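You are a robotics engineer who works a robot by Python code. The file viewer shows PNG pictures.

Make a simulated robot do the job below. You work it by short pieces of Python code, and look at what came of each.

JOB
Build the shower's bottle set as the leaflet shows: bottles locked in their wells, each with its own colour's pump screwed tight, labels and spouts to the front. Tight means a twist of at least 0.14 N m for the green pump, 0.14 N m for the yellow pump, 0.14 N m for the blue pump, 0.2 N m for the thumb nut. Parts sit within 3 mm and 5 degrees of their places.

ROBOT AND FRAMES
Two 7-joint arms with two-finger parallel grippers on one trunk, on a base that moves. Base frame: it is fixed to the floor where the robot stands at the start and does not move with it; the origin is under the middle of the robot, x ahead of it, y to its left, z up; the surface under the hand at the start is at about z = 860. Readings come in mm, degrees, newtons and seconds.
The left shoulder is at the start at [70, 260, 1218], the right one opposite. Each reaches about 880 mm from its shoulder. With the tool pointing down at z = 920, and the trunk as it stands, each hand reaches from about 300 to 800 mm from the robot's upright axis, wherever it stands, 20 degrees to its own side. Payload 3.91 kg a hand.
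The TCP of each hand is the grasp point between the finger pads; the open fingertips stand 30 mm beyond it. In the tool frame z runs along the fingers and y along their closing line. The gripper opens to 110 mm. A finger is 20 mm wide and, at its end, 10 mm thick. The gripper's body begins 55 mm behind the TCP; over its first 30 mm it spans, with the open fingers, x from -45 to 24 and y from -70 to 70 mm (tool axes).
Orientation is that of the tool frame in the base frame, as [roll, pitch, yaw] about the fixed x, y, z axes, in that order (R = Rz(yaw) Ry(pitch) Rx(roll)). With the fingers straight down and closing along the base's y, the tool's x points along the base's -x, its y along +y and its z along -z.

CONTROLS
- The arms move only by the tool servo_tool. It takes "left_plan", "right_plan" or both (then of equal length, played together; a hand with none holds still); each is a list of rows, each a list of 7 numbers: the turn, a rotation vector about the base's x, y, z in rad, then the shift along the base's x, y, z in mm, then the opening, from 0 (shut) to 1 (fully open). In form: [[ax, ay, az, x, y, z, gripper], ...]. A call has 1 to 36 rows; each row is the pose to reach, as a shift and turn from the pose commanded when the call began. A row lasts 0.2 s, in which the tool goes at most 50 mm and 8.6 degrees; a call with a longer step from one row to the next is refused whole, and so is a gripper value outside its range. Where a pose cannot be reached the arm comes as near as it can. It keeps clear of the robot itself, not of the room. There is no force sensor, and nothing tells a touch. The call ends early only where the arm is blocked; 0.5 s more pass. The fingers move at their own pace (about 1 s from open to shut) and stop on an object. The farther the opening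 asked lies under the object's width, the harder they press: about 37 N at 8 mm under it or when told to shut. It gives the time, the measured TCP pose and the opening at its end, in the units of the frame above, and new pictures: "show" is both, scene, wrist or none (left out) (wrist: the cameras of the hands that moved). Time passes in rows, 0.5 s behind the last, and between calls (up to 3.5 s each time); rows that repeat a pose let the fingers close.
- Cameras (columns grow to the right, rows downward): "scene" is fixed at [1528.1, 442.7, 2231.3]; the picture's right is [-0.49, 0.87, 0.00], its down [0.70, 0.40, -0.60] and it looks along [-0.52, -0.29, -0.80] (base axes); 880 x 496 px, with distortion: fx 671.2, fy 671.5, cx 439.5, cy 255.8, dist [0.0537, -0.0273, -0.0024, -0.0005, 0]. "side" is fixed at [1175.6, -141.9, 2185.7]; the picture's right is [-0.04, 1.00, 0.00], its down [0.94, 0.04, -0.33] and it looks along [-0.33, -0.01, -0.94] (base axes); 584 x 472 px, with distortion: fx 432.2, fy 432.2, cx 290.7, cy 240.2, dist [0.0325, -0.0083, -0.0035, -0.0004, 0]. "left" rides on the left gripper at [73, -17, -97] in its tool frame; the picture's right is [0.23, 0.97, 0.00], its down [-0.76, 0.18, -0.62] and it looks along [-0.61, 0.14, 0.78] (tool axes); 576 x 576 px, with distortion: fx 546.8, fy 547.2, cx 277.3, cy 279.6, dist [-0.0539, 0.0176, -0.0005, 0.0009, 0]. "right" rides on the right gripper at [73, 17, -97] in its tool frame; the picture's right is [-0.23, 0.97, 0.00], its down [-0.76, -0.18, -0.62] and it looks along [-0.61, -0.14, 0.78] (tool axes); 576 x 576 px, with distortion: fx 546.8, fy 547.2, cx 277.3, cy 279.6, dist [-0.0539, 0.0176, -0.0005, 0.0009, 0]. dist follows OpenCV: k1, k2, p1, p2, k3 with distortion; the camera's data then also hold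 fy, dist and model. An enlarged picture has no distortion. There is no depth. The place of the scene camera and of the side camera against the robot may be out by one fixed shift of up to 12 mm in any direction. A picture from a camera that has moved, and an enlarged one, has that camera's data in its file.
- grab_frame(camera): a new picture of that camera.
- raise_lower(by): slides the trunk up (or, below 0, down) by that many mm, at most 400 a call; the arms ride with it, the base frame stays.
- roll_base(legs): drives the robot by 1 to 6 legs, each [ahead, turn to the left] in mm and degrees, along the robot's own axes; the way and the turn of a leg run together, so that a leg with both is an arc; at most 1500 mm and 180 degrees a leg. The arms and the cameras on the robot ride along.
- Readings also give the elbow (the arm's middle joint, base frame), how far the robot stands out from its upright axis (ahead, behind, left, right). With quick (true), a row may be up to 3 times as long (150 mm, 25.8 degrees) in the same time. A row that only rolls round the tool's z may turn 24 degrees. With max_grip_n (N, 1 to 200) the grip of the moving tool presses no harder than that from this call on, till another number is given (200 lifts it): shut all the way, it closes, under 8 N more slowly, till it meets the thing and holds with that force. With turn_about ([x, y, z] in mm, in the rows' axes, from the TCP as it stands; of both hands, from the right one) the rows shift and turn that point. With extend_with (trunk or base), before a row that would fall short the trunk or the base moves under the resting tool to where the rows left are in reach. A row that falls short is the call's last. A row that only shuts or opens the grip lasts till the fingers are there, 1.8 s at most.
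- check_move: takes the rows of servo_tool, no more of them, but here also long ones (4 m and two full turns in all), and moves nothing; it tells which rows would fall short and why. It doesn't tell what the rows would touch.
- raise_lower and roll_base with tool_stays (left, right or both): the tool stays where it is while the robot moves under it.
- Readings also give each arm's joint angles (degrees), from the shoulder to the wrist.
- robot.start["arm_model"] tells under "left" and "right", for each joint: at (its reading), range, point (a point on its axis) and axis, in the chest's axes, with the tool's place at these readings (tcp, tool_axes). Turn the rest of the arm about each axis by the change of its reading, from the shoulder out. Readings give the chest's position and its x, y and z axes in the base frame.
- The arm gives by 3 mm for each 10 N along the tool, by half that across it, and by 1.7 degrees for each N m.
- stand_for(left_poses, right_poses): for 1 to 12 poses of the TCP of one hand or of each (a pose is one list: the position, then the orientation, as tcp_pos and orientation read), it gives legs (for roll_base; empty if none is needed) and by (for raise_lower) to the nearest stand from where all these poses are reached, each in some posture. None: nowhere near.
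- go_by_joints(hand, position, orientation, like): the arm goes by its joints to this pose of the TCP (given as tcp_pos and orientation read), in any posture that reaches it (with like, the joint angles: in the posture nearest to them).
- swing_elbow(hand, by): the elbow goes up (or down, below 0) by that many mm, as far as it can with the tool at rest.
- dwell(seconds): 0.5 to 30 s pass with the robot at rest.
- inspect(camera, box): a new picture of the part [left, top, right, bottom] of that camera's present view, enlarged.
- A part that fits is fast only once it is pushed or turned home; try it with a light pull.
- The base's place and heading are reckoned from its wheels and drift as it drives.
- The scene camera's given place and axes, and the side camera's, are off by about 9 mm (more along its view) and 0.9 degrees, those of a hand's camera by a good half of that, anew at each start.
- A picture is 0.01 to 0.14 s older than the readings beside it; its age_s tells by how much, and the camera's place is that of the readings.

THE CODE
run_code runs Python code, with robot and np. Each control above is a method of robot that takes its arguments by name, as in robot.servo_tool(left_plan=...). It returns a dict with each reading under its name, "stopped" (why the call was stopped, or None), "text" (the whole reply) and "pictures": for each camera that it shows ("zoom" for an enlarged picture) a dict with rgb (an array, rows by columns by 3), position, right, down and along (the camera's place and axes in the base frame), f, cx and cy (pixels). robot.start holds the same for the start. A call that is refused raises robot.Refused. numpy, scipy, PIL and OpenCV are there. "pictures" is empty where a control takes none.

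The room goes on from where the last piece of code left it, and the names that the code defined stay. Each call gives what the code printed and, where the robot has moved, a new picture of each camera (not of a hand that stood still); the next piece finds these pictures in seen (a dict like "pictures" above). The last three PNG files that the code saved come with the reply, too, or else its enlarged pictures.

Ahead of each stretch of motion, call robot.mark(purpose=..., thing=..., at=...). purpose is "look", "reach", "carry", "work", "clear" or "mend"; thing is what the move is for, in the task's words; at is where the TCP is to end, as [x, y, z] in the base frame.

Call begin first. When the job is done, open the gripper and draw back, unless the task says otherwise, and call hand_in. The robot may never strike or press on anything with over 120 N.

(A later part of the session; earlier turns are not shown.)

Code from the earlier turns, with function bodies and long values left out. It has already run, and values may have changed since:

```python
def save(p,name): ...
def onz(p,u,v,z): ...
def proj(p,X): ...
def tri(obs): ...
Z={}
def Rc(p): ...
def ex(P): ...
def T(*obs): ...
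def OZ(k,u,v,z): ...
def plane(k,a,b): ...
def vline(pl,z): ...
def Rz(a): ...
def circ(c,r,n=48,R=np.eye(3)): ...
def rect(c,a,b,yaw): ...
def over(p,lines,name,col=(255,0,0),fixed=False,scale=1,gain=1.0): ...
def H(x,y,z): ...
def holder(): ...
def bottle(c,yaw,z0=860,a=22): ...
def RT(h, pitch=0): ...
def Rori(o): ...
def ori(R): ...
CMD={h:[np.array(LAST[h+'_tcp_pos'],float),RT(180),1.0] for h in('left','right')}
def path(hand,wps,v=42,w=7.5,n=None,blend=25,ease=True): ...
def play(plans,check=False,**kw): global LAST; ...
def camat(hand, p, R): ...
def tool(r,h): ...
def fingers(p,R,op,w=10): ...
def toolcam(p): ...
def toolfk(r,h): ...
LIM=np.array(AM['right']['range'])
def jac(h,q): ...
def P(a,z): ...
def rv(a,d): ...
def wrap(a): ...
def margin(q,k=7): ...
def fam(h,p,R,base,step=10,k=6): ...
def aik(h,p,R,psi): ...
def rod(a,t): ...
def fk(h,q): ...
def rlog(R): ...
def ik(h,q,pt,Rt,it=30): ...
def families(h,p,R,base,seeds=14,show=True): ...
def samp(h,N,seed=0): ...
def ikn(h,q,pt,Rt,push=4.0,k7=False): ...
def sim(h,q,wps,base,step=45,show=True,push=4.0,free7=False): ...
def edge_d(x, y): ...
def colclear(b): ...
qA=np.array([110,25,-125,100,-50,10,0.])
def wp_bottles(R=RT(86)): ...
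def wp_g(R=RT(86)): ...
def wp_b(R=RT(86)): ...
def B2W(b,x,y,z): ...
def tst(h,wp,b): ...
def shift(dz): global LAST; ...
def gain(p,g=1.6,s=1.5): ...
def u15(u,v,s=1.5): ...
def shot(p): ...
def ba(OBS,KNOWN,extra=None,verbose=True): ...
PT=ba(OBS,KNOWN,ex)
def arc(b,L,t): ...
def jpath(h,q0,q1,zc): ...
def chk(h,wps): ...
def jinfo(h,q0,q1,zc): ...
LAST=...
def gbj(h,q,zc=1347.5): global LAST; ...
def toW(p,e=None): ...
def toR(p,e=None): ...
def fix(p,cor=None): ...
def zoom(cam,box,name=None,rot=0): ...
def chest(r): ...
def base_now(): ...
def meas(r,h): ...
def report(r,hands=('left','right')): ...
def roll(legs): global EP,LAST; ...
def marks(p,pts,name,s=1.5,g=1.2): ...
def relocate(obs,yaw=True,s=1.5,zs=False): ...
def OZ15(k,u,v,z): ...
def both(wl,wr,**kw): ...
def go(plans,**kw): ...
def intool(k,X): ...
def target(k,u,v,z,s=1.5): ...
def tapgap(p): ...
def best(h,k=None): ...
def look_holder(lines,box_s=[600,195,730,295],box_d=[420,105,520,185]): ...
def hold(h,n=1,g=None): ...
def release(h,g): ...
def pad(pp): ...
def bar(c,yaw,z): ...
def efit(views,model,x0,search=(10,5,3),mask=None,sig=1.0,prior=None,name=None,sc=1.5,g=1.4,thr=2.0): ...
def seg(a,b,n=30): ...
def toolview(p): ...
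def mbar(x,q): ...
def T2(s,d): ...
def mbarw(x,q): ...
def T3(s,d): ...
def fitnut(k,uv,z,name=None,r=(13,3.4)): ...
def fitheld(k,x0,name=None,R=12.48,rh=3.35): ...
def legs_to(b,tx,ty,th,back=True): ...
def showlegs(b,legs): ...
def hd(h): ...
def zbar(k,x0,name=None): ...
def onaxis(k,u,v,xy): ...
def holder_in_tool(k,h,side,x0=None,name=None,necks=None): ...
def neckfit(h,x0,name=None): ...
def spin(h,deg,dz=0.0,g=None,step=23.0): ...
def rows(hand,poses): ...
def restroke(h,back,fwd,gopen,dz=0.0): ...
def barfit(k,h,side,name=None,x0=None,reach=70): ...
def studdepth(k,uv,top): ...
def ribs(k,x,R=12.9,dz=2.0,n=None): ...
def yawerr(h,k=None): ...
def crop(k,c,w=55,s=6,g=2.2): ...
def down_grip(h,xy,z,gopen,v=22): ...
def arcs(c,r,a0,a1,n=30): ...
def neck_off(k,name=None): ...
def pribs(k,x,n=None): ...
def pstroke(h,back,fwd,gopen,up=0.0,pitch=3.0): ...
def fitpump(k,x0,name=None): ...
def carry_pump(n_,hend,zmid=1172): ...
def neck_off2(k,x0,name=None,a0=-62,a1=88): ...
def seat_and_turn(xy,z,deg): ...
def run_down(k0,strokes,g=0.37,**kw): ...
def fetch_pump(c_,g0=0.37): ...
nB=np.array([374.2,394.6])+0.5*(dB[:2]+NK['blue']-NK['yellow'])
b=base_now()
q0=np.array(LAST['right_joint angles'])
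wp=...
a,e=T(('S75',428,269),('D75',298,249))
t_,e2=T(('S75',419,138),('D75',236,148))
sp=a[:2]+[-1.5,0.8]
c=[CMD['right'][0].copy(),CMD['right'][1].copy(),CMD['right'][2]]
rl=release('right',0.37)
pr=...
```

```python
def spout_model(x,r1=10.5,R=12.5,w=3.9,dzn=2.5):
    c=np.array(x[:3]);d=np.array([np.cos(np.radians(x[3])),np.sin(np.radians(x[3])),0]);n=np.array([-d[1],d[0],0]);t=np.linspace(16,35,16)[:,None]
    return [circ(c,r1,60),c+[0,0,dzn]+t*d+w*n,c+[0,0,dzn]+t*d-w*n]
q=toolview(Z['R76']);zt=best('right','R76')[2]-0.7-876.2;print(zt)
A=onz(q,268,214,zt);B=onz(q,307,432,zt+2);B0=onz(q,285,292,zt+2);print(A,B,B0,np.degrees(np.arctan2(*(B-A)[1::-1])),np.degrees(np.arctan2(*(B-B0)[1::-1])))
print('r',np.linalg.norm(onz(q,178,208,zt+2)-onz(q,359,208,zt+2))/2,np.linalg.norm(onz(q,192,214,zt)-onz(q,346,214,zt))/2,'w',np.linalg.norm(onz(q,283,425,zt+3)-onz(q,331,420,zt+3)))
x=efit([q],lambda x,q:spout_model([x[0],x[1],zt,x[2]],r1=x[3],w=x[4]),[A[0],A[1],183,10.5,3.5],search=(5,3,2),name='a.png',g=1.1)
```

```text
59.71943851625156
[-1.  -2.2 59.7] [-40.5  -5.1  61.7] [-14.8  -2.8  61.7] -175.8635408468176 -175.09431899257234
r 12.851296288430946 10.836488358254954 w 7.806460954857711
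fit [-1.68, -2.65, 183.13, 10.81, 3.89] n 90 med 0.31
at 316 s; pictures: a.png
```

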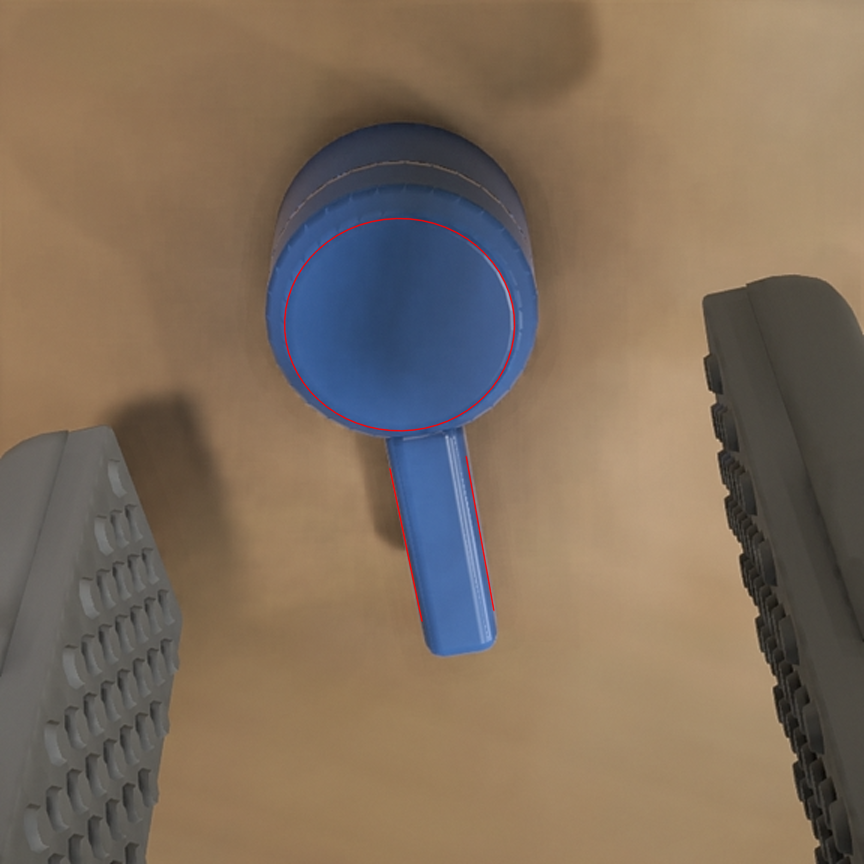

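```python
xy=CMD['right'][0][:2]+(CMD['right'][1]@np.array([-1.6,-2.6,0]))[:2]+[0.3,-0.3]
pr=path('right',[(P(xy,915),RT(27),0.38),(P(xy,894.2),RT(27),0.36)],v=20,blend=6);pr+=[(pr[-1][0],pr[-1][1],0.0)]
r=go({'right':pr},max_grip_n=30)
Z['R77']=zoom('right',[160,110,410,360],'a.png')
x=efit([toolview(Z['R77'])],lambda x,q:spout_model(x,r1=10.8,w=3.89),[0,0,16.2,180],search=(10,5,3,2),name='a.png',g=1.1)
```

```text
right t 317.8 tcp [357.  116.1 894.4] err [ 0.1 -0.9  0.2] fk err [ 0.5  0.4 -0.7] rot err [-0.18, -0.31, 0.04] hd 27.0 open 24.7 
   q [70.1, 24.0, -127.7, 129.9, -64.1, -42.8, 30.1] elbow [585.6, 97.8, 1236.0] chest [28.7, 84.3, 1376.0]
fit [0.18, 0.25, 14.23, 180.37] n 92 med 0.29
at 318 s; pictures: scene, right, side, a.png
```

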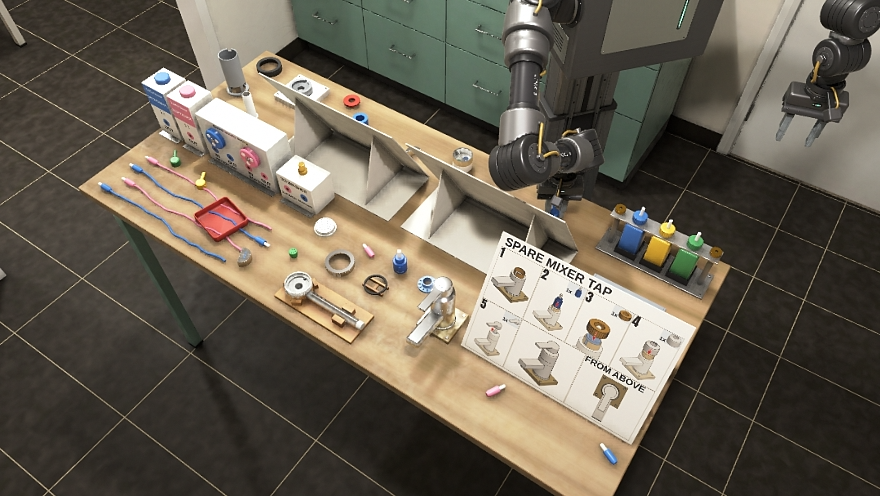

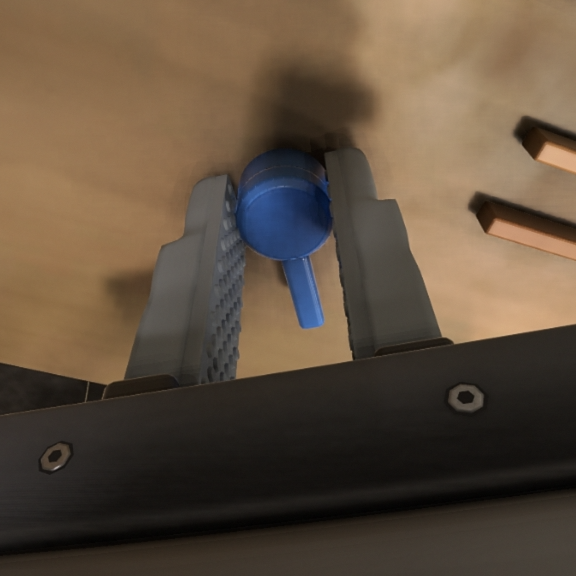

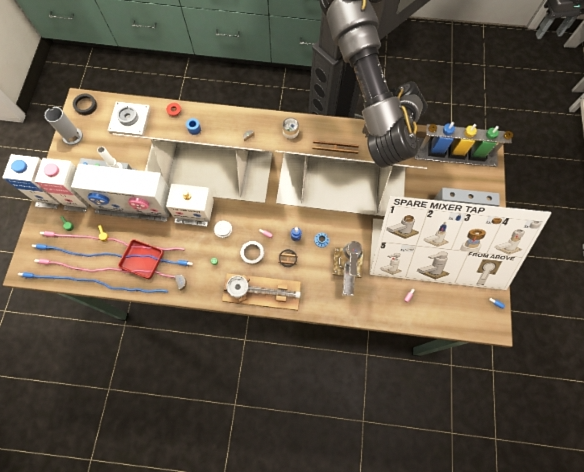

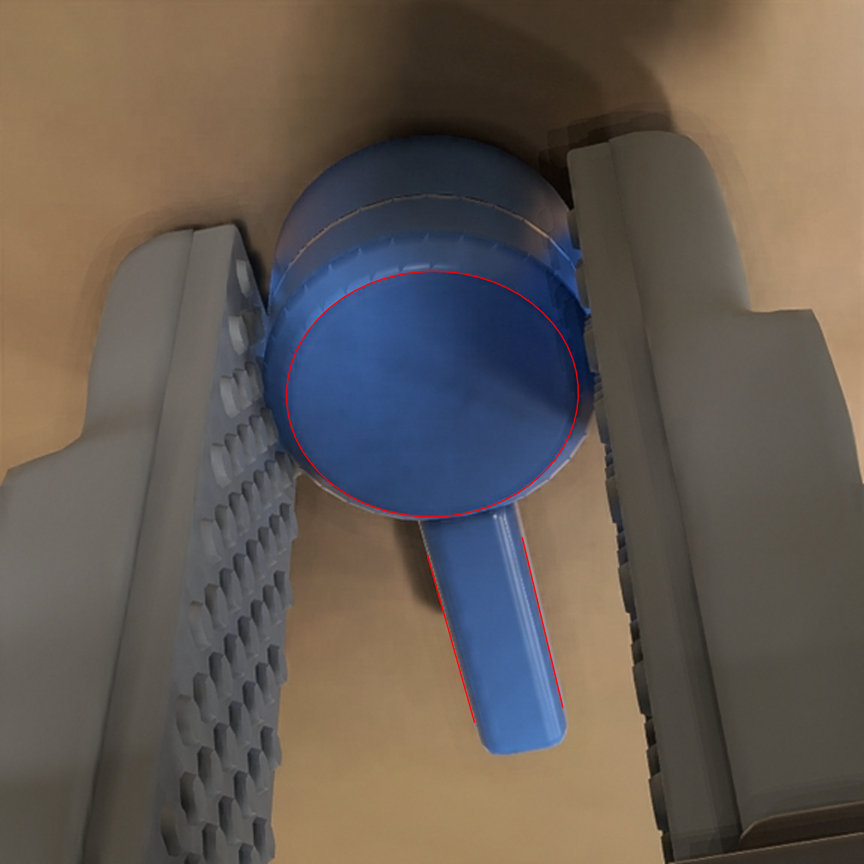

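```python
for k,x0,nm in[('R76',[-1.6,-2.6,13],'b.png'),('R77',[-0.5,0,13],'a.png')]:
    zb=best('right',k)[2] if k=='R77' else 937.3
    zb=zb-0.7-859.5;print(k,zb)
    x=efit([toolview(Z[k])],lambda x,q:[arcs([x[0],x[1],zb],x[2],-55,72,50)],x0,search=(8,4,2),name=nm,g=1.6)
```

```text
R76 77.09999999999991
fit [-1.44, -2.37, 12.92] n 50 med 0.07
R77 33.31760829515474
fit [-0.67, 0.04, 12.93] n 50 med 0.17
at 318 s; pictures: b.png, a.png
```

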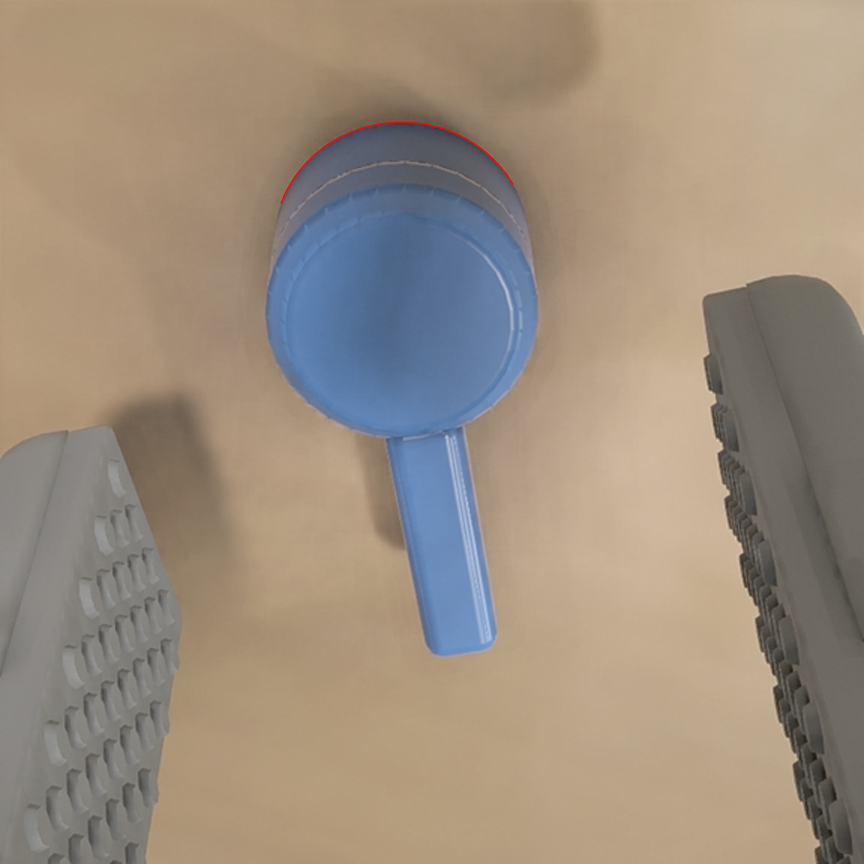

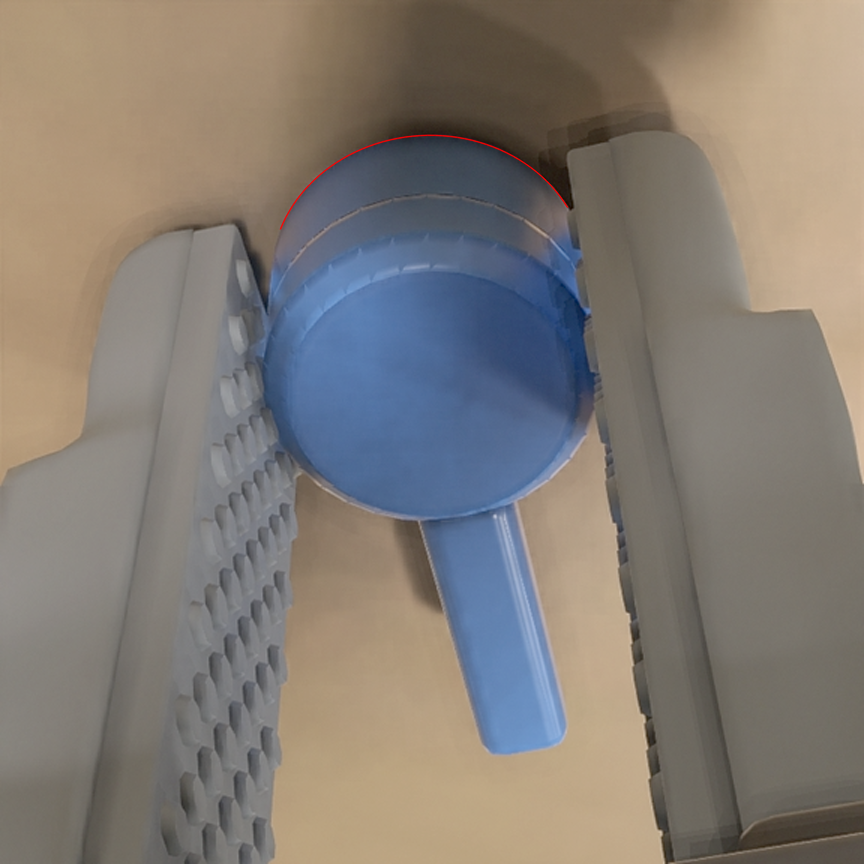

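```python
sB=np.array([-0.67,0.04,33.3])
s=CMD['right'][0][:2].copy();tB=np.array([369.5+0.67,326.5])
pr=path('right',[(P(s,945),RT(26),0),(P((363,190),1045),RT(14),0),(P((369,285),1098),RT(0),0),(P(tB,1092),RT(-3.7),0)],v=32,blend=22)
robot.mark(purpose='carry',thing='blue spout',at=[370,327,1042])
r=go({'right':pr})
Z['R78']=zoom('right',[200,40,360,200],'a.png')
Z['S78']=zoom('scene',[605,170,685,235],'b.png')
```

```text
right t 321.4 tcp [ 368.8  325.2 1092.8] err [-1.3 -1.3  0.8] fk err [ 0.1 -2.1 -0.2] rot err [0.1, -0.01, 0.14] hd -3.6 open 24.7 
   q [102.0, 8.5, -111.4, 117.3, -67.2, 1.7, 65.6] elbow [544.8, 197.0, 1445.1] chest [28.4, 82.6, 1380.3]
at 321 s; pictures: scene, right, side, a.png, b.png
```

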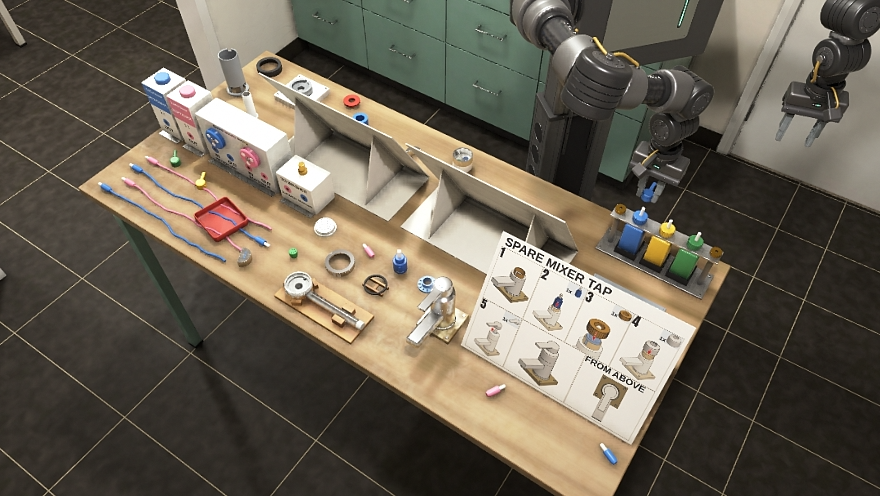

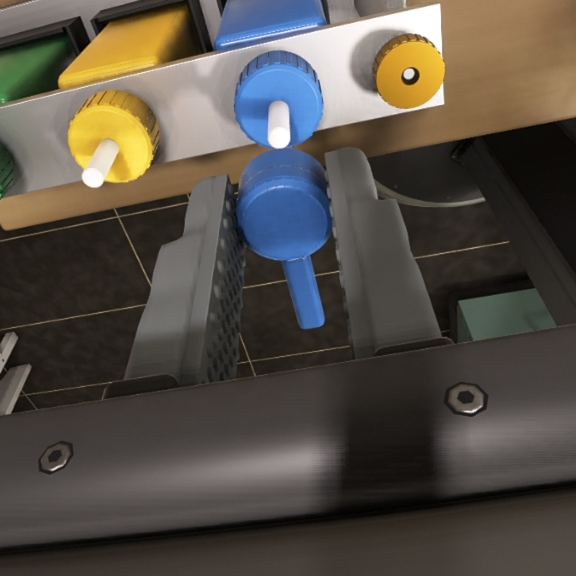

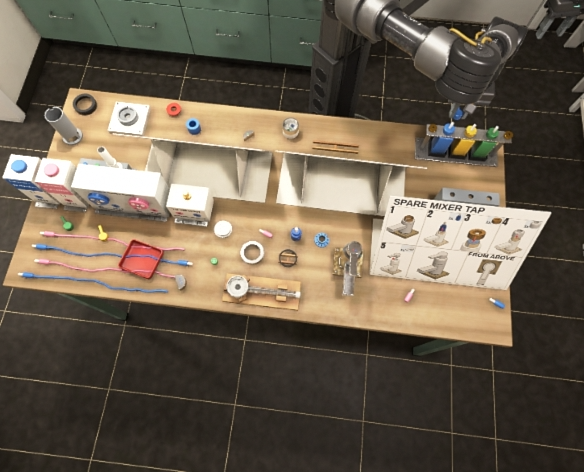

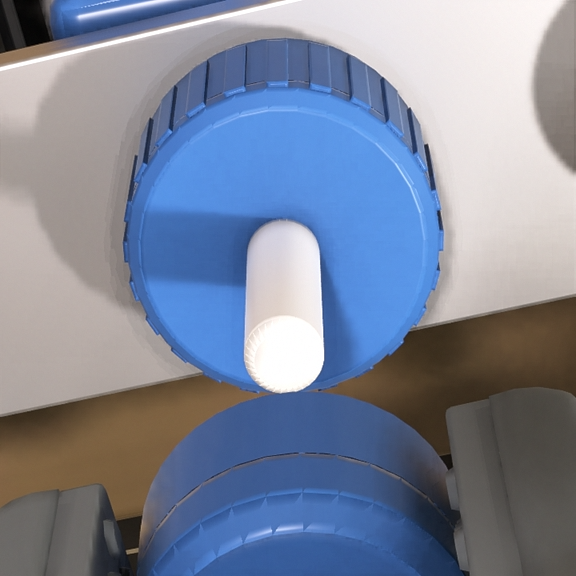

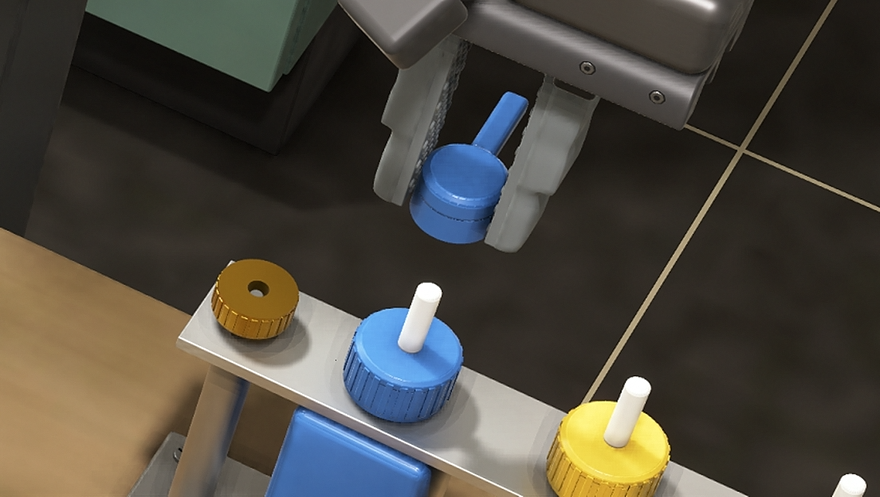

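```python
def stem_model(x,rs,tilt=(0,0)):
    c=np.array(x[:3]);t=c+[tilt[0],tilt[1],-26.1]
    return [arcs(c,14.9,-140,165,60),arcs(c,rs,-70,95,16),arcs(t+[0,0,1.2],rs,105,280,20)]
xc=efit([toolview(Z['R58'])],lambda x,q:stem_model(x,x[3],x[4:6]),[0.8,0.1,16,3.75,0,0],search=(5,3,2),name='b.png',g=1.0)
zt=best('right','R78')[2]-997.2;print('zt',zt)
q=toolview(Z['R78'])
x=efit([q],lambda x,q:stem_model(x,xc[3],x[3:5]),[*onz(q,283,244,zt)[:2],zt,0,0],search=(5,3,2),name='a.png',g=0.9)
x2=efit([q],lambda x,q:stem_model([x[0],x[1],zt],xc[3],x[2:4]),[x[0],x[1],0,0],search=(3,2))
xs=efit([q],lambda x,q:[arcs([x[0],x[1],33.3],12.93,-55,72,50)],[-0.67,0],search=(4,2))
zT=best('right','R78')[2]-0.7
print('scene stem',OZ('S78',428.5,290.5,1022.6),'head',OZ('S78',466,172,zT-15.5))
```

```text
fit [0.71, 0.05, 16.11, 3.72, 0.19, -0.01] n 96 med 0.24
zt 94.91072403203043
fit [-0.38, -1.16, 92.83, 0.1, 0.01] n 96 med 0.37
fit [-0.92, -1.21, 0.0, -0.01] n 91 med 0.38
fit [-0.69, 0.06] n 50 med 0.19
scene stem [ 372.8  326.2 1022.6] head [ 373.2  324.6 1075.9]
at 321 s; pictures: b.png, a.png
```

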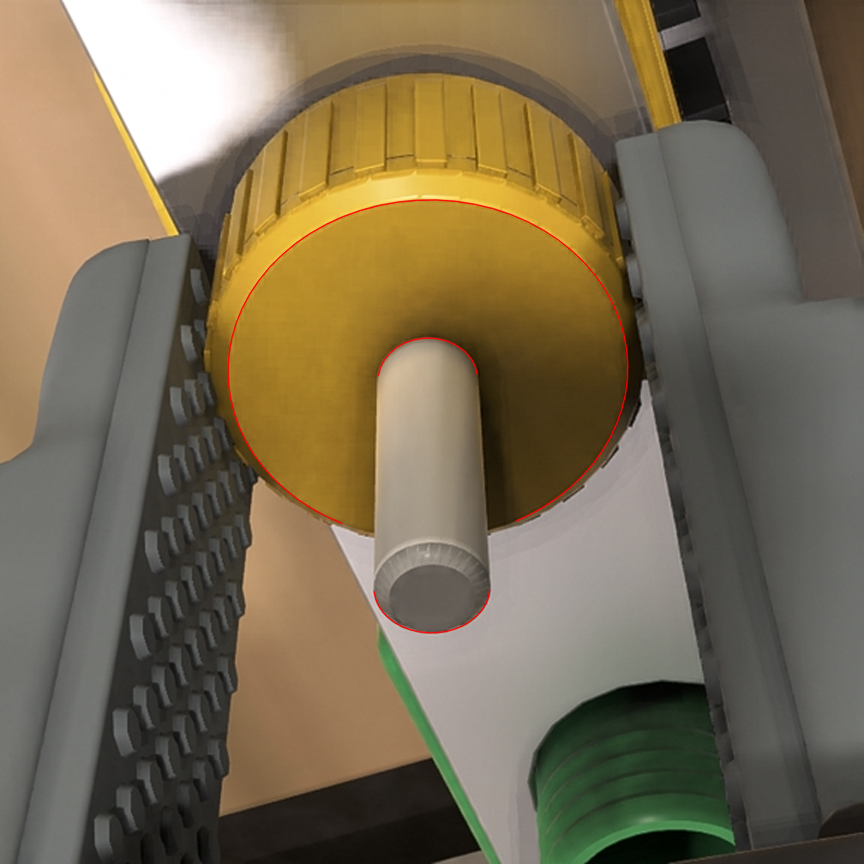

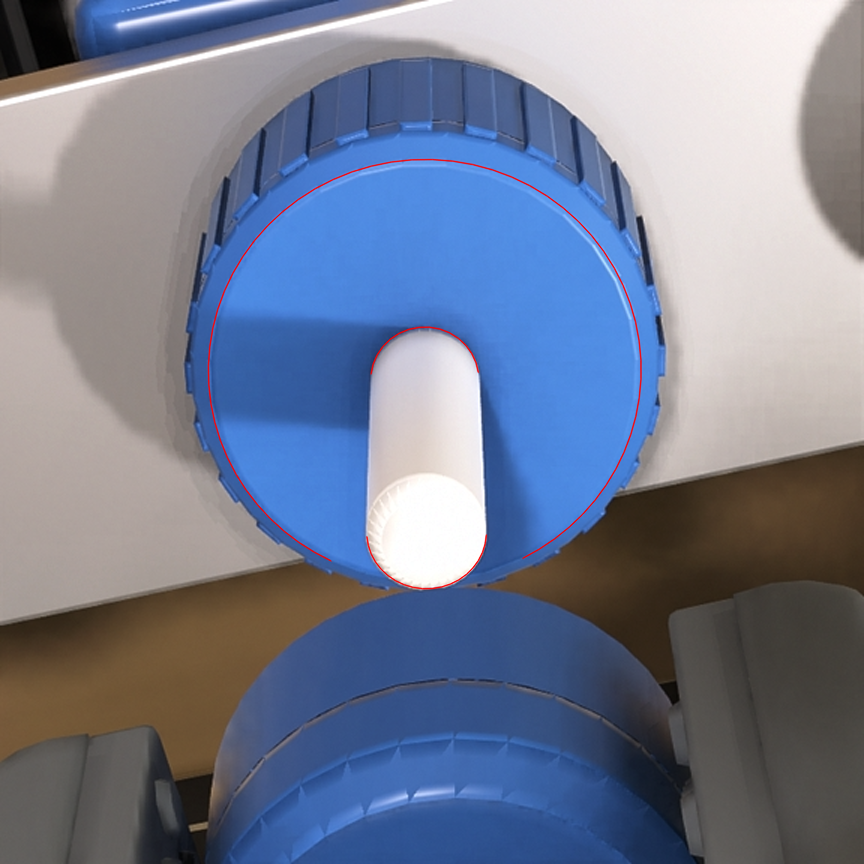

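```python
xy=np.array([369.8,326.9])
r=go({'right':path('right',[(P(xy,1066),None,0),(P(xy,1051),None,0)],v=11,blend=5)})
Z['R79']=zoom('right',[160,80,410,330],'a.png')
Z['S79']=zoom('scene',[605,170,685,235],'b.png')
xs=efit([toolview(Z['R79'])],lambda x,q:[arcs([x[0],x[1],33.3],12.93,-55,72,50)],[-0.67,0],search=(4,2))
```

```text
right t 322.9 tcp [ 370.3  326.7 1052.5] err [ 0.5 -0.2  1.5] fk err [ 0.5 -0.1  1.8] rot err [0.1, -0.01, 0.04] hd -3.7 open 24.7 
   q [97.1, 7.6, -113.9, 114.1, -66.1, -2.7, 63.1] elbow [543.0, 205.6, 1414.6] chest [28.2, 83.0, 1380.7]
fit [-0.66, 0.04] n 50 med 0.17
at 323 s; pictures: scene, right, side, a.png, b.png
```

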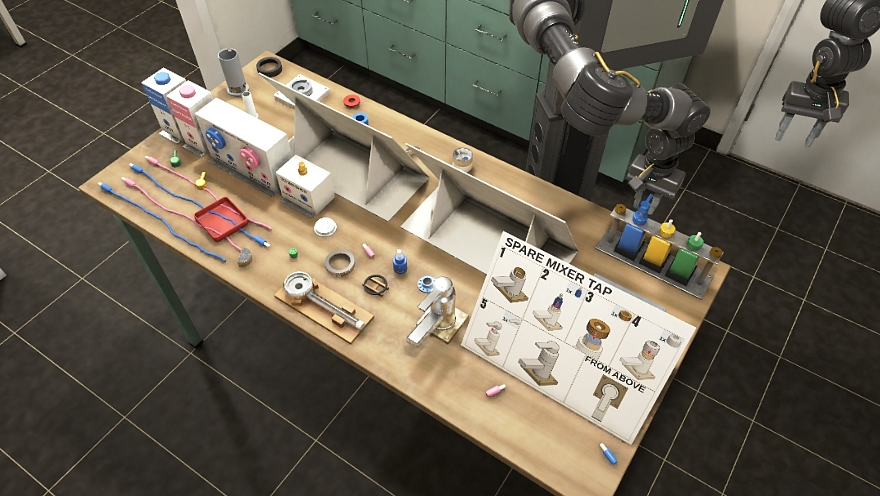

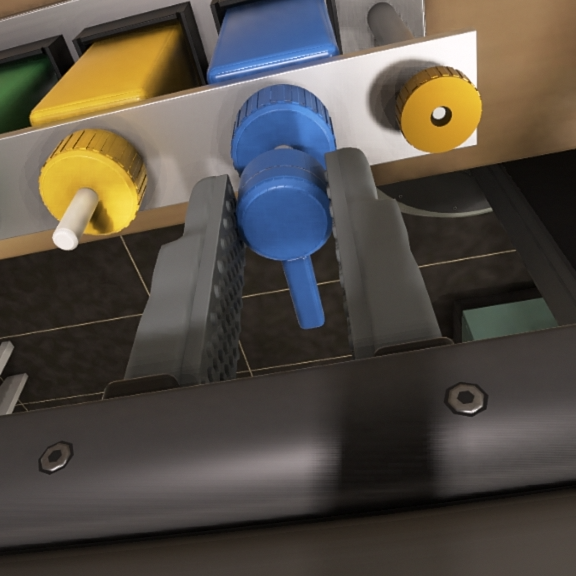

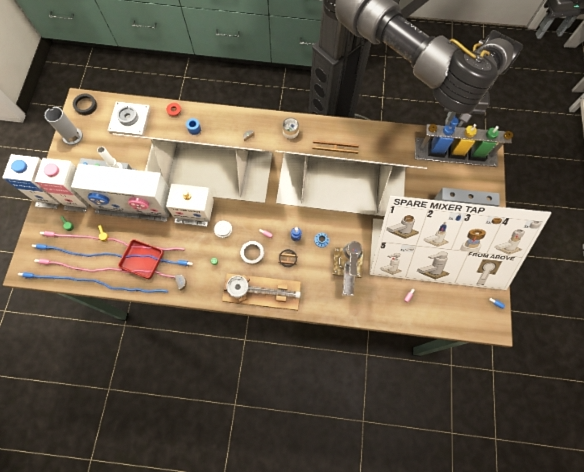

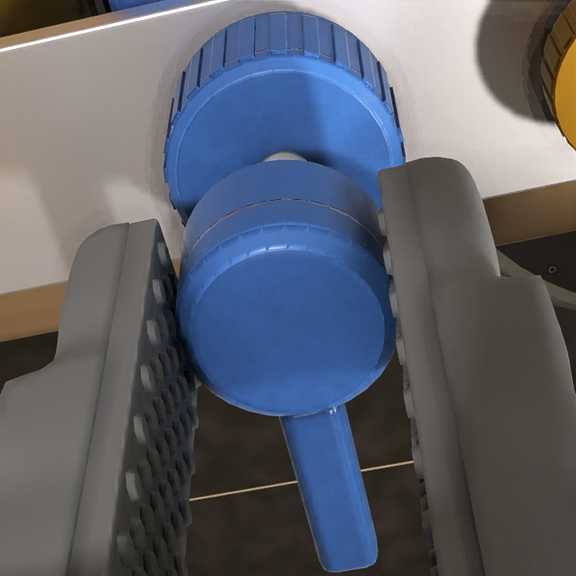

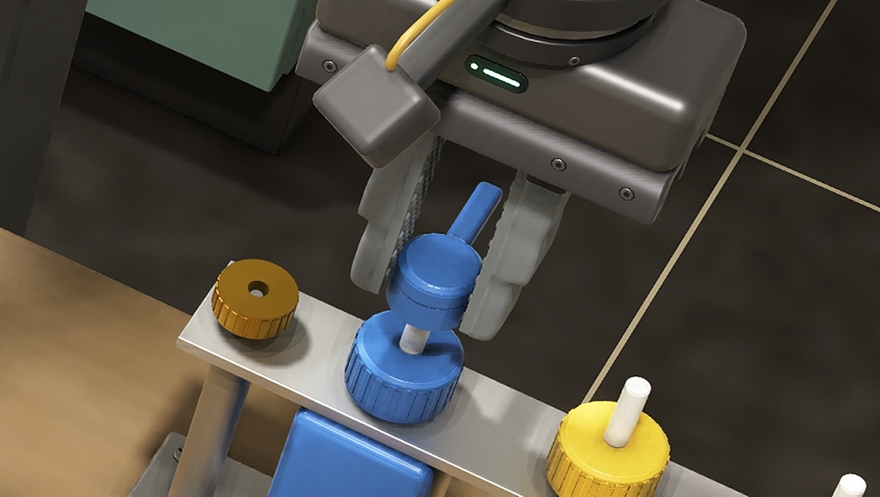

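```python
robot.mark(purpose='work',thing='blue spout',at=[370,327,1043])
xy=np.array([370.0,326.8])
r=go({'right':path('right',[(P(xy,1037),None,0)],v=5)})
Z['R80']=zoom('right',[160,80,410,330],'a.png')
Z['S80']=zoom('scene',[605,170,685,235],'b.png')
xs=efit([toolview(Z['R80'])],lambda x,q:[arcs([-0.67,x[1],x[0]],12.93,-55,72,50)],[33.3,0],search=(6,4,2))
def collar_z(k,z0):
    return efit([toolview(Z[k])],lambda x,q:[arcs([-0.67,x[1],x[0]],14.9,-50,70,50)],[z0,0],search=(6,4,2),name='c.png')
collar_z('R79',55.3);collar_z('R80',best('right','R80')[2]-997.2)
```

```text
right t 324.2 tcp [ 368.8  327.7 1045. ] err [-1.2  0.9  8. ] fk err [-1.2 -0.5  8. ] rot err [0.07, -0.51, 0.14] hd -3.6 open 25.1 
   q [96.2, 7.0, -114.4, 113.3, -66.2, -3.7, 62.8] elbow [541.6, 208.7, 1408.4] chest [26.7, 81.0, 1380.3]
fit [32.48, 0.05] n 50 med 0.08
fit [54.75, -0.08] n 50 med 0.45
fit [47.41, 0.19] n 50 med 0.26
at 324 s; pictures: scene, right, side, a.png, b.png, c.png
```

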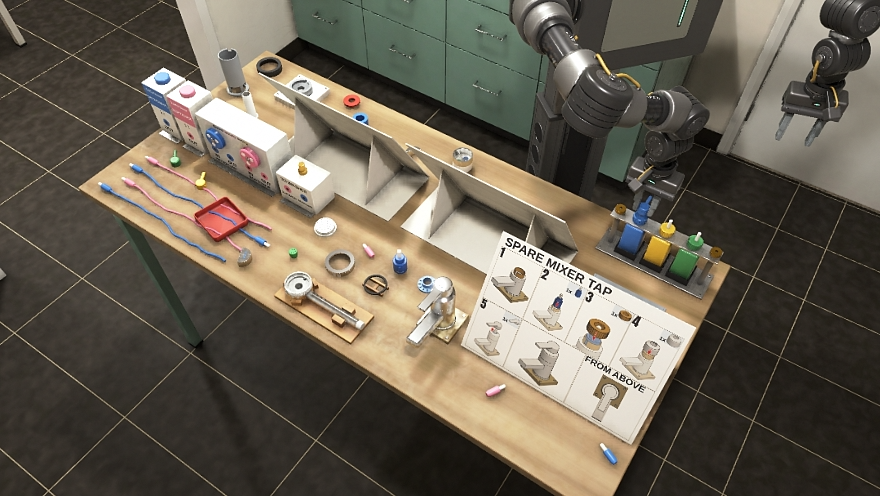

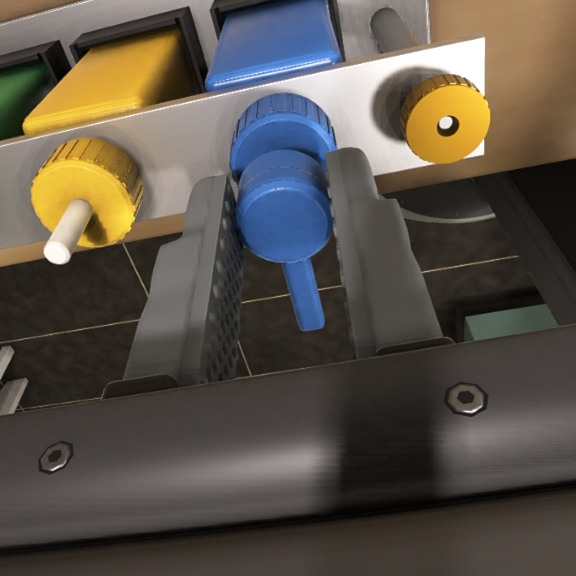

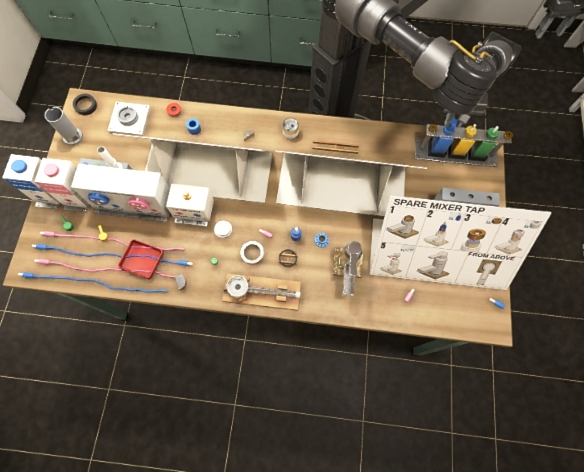

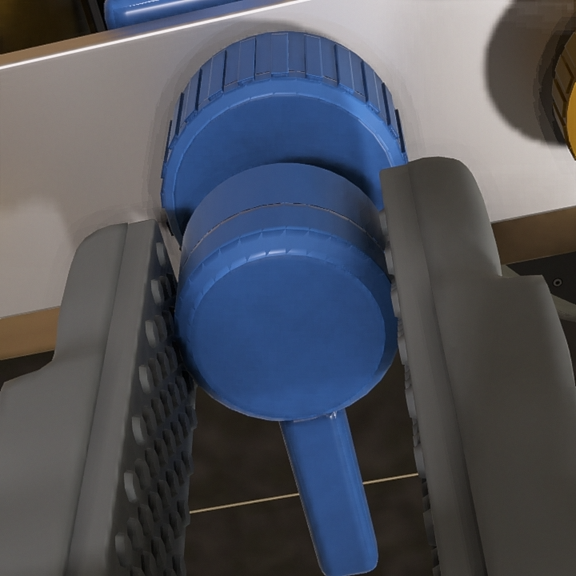

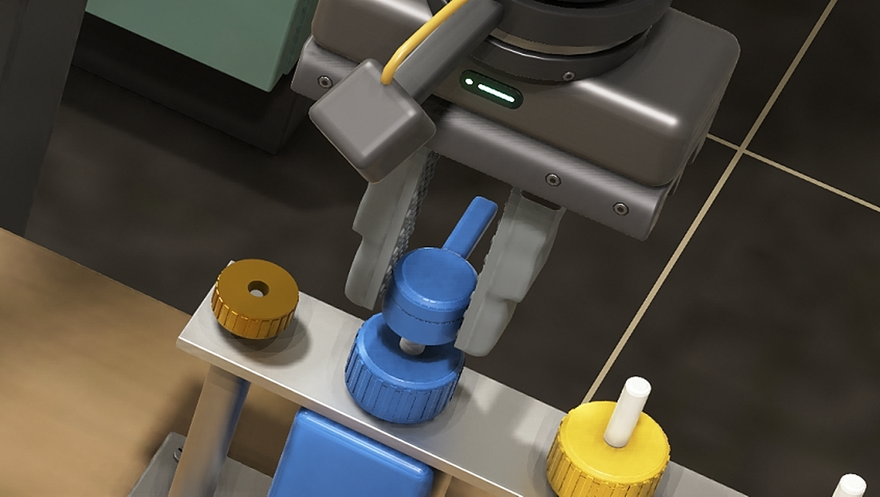

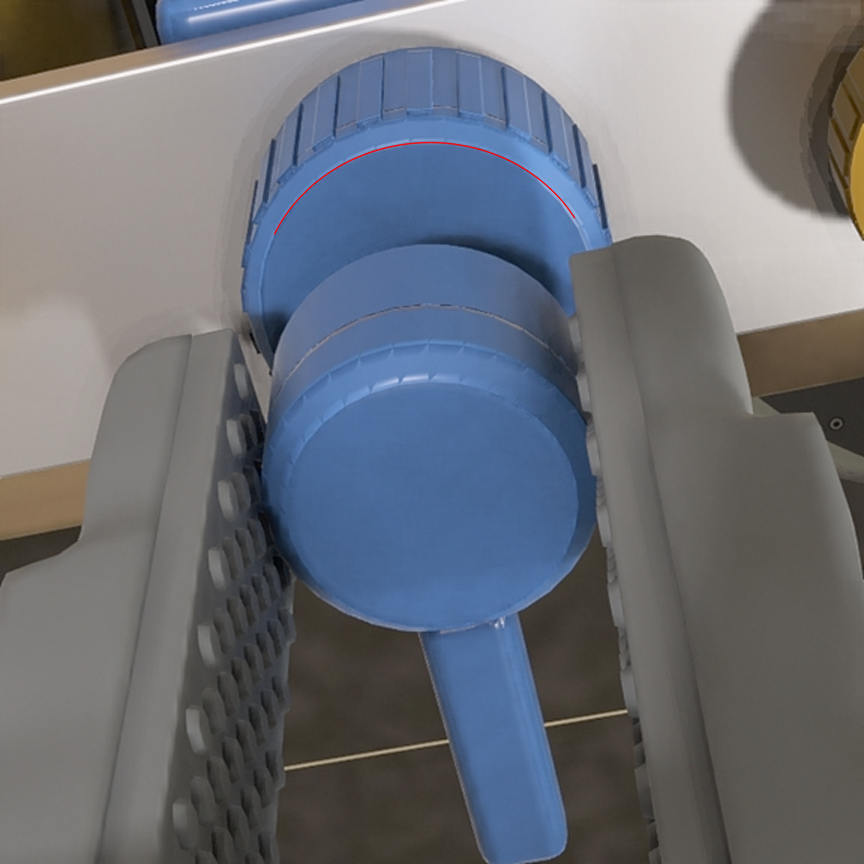

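```python
efit([toolview(Z['R80'])],lambda x,q:[arcs([-0.67,x[1],x[0]],12.93,-55,72,50)],[22.5,0],search=(6,4,2),name='c.png')
r=go({'right':path('right',[(P(xy,1047.5),None,0)],v=5)})
Z['R81']=zoom('right',[160,80,410,330],'a.png')
xs=efit([toolview(Z['R81'])],lambda x,q:[arcs([-0.67,x[1],x[0]],12.93,-55,72,50)],[32.8,0],search=(6,4,2))
collar_z('R81',47.6)
Z['S81']=zoom('scene',[605,170,685,235],'b.png')
```

```text
fit [22.46, 0.05] n 50 med 0.4
right t 325.2 tcp [ 370.8  326.8 1046.8] err [ 0.8  0.  -0.7] fk err [ 0.1  1.8 -1.4] rot err [-0.13, -0.39, 0.04] hd -3.7 open 24.6 
   q [96.4, 7.2, -114.1, 113.7, -66.5, -3.4, 63.1] elbow [539.0, 213.1, 1407.2] chest [28.4, 85.2, 1379.6]
fit [32.22, 0.02] n 50 med 0.12
fit [47.35, 0.06] n 50 med 0.21
at 325 s; pictures: scene, side, a.png, c.png, b.png
```

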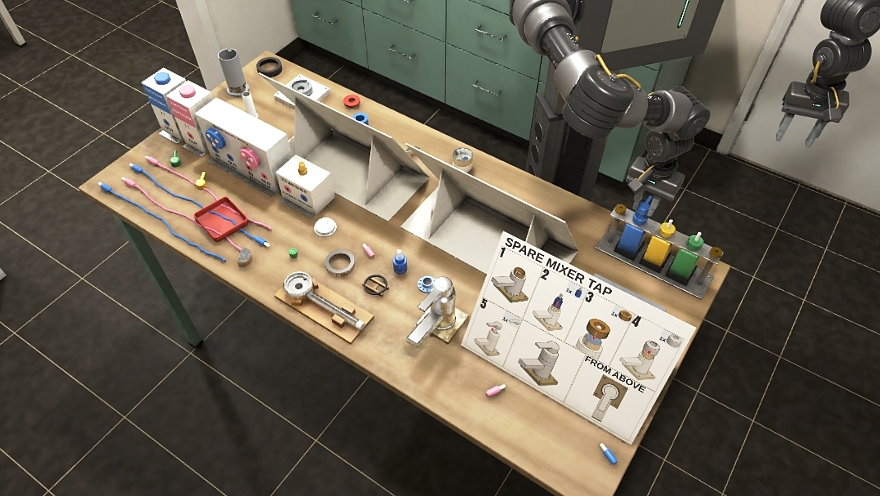

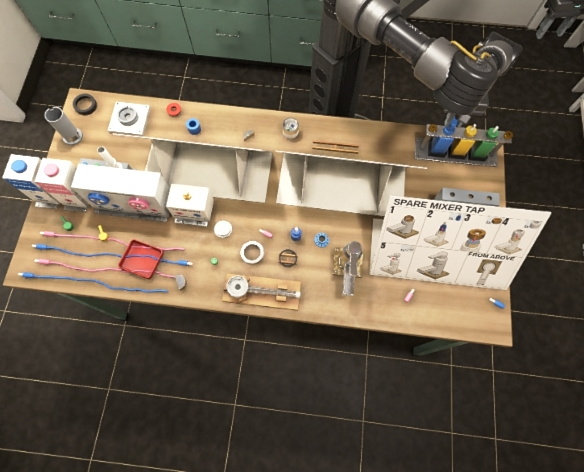

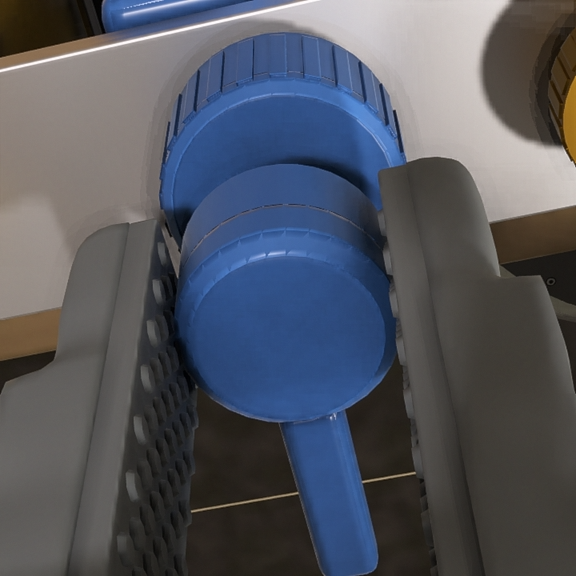

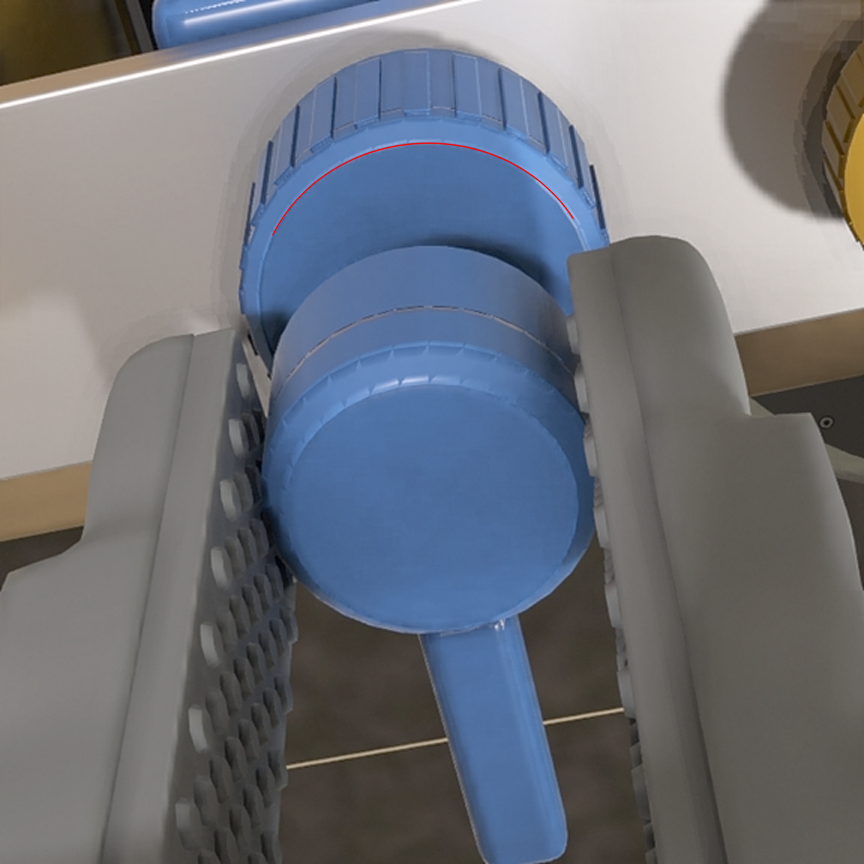

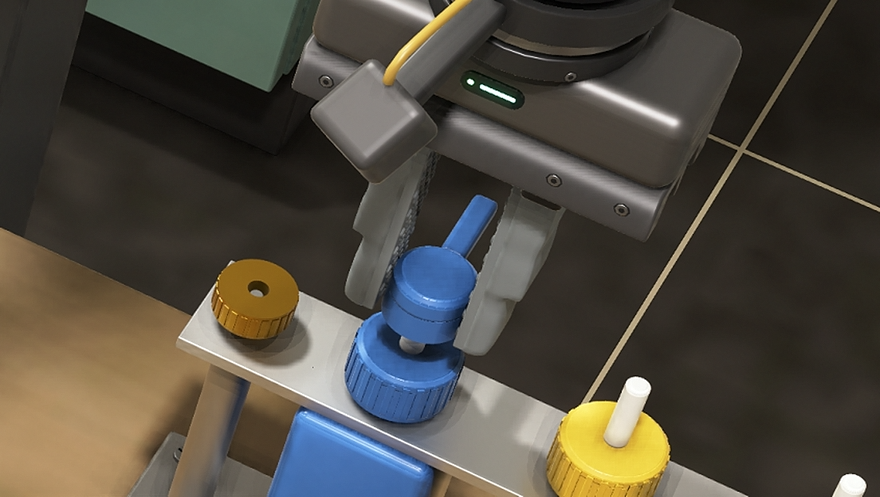

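```python
Z['S82']=zoom('scene',[130,110,290,230],'a.png')
Z['D82']=zoom('side',[40,190,140,270],'b.png')
ims=[Z[k]['rgb'] for k in['R1','R2','R2b','L2']]
save(np.vstack([np.hstack(ims[:2]),np.hstack(ims[2:])]),'c.png')
```

```text
at 325 s; pictures: a.png, b.png, c.png
```

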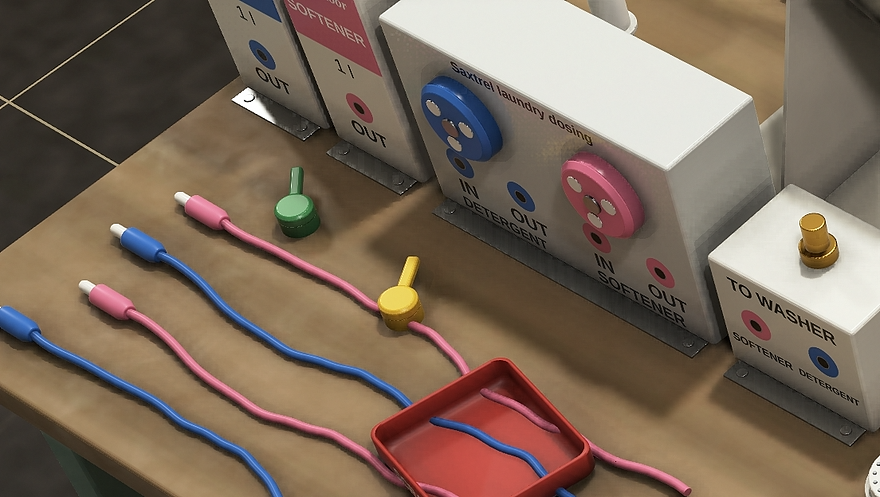

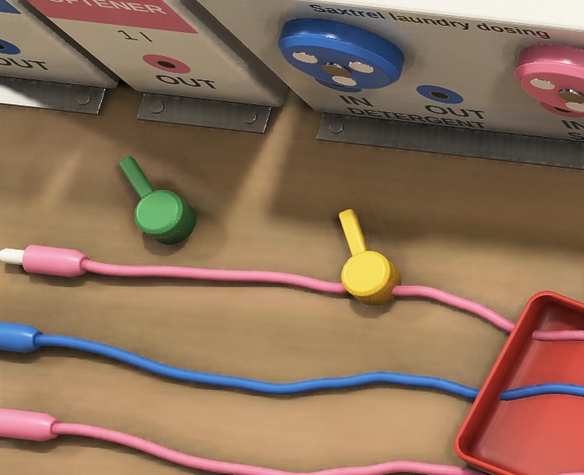

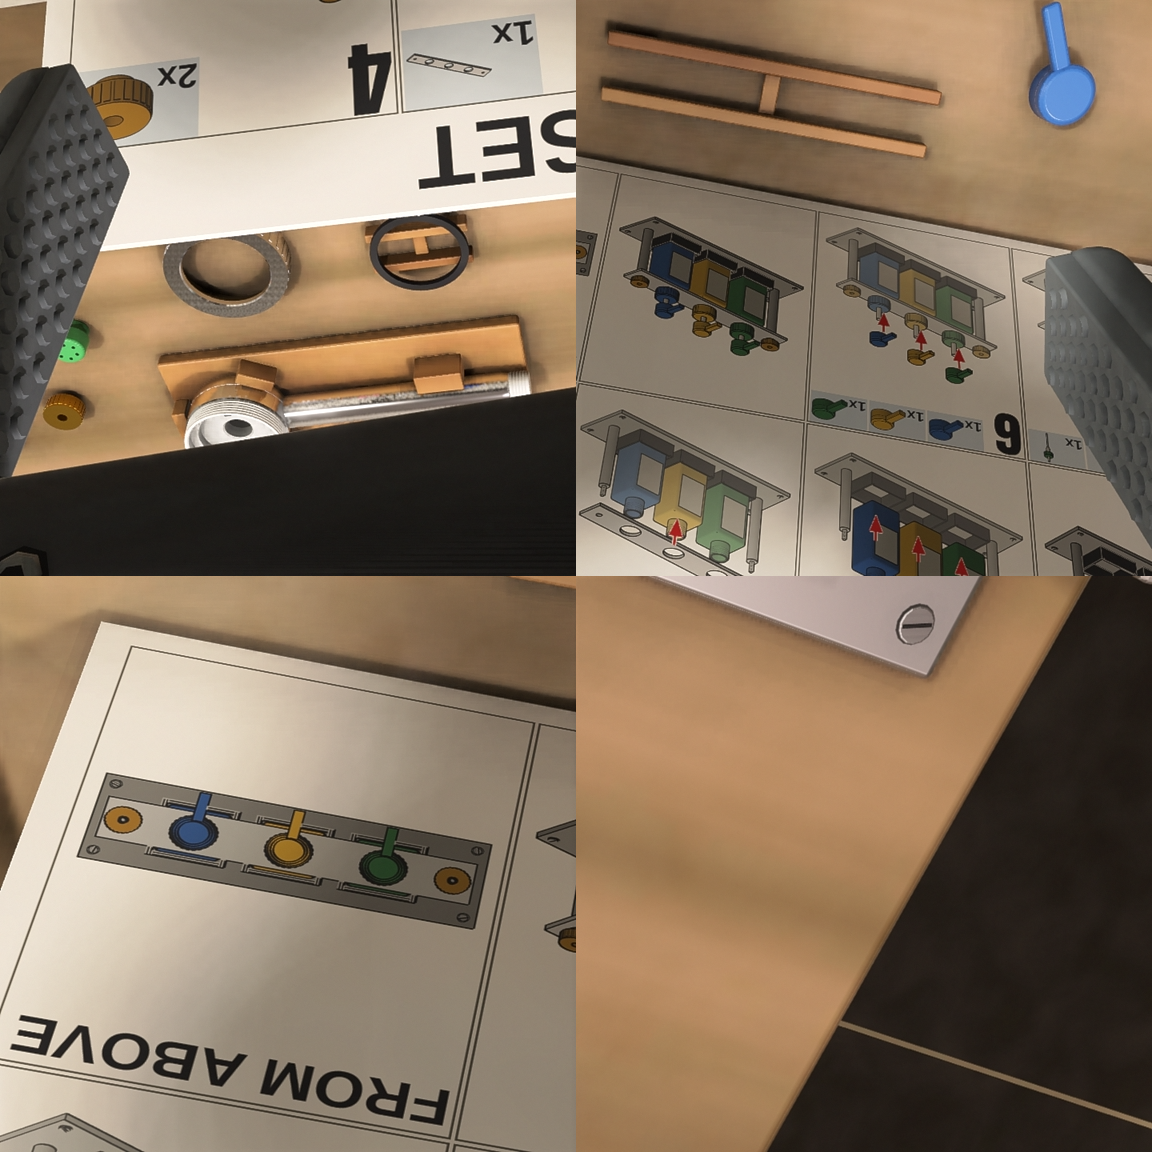

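```python
print(qA,LIM)
for nm,s1,d1,s2,d2 in[('green',(295,208),(160,212),(297.5,168),(126,160)),('yellow',(398,301),(366,272),(413,257),(346,211))]:
    a,e=T(('S82',*s1),('D82',*d1));t_,e2=T(('S82',*s2),('D82',*d2));print(nm,a,e,t_,e2,np.degrees(np.arctan2(*(t_-a)[1::-1])))
    print(OZ('S82',*s1,877.3),OZ('D82',*d1,877.3))
```

```text
[ 110.   25. -125.  100.  -50.   10.    0.] [[ -66.  170.]
 [ -23.  147.]
 [-147.  147.]
 [   2.  144.]
 [ -84.   84.]
 [-115.  115.]
 [-172.  172.]]
green [ 712.2 -878.7  873.6] [0.0, 0.0] [ 683.2 -903.2  874.5] [0.0, 0.0] -139.80795396303049
[ 714.4 -875.1  877.3] [ 713.5 -876.6  877.3]
yellow [ 741.2 -761.6  871.6] [0.5, 0.5] [ 707.7 -777.5  874.6] [0.4, 0.4] -154.6097277767292
[ 744.9 -756.8  877.3] [ 742.6 -758.7  877.3]
at 325 s; pictures: none, as the robot has not moved
```

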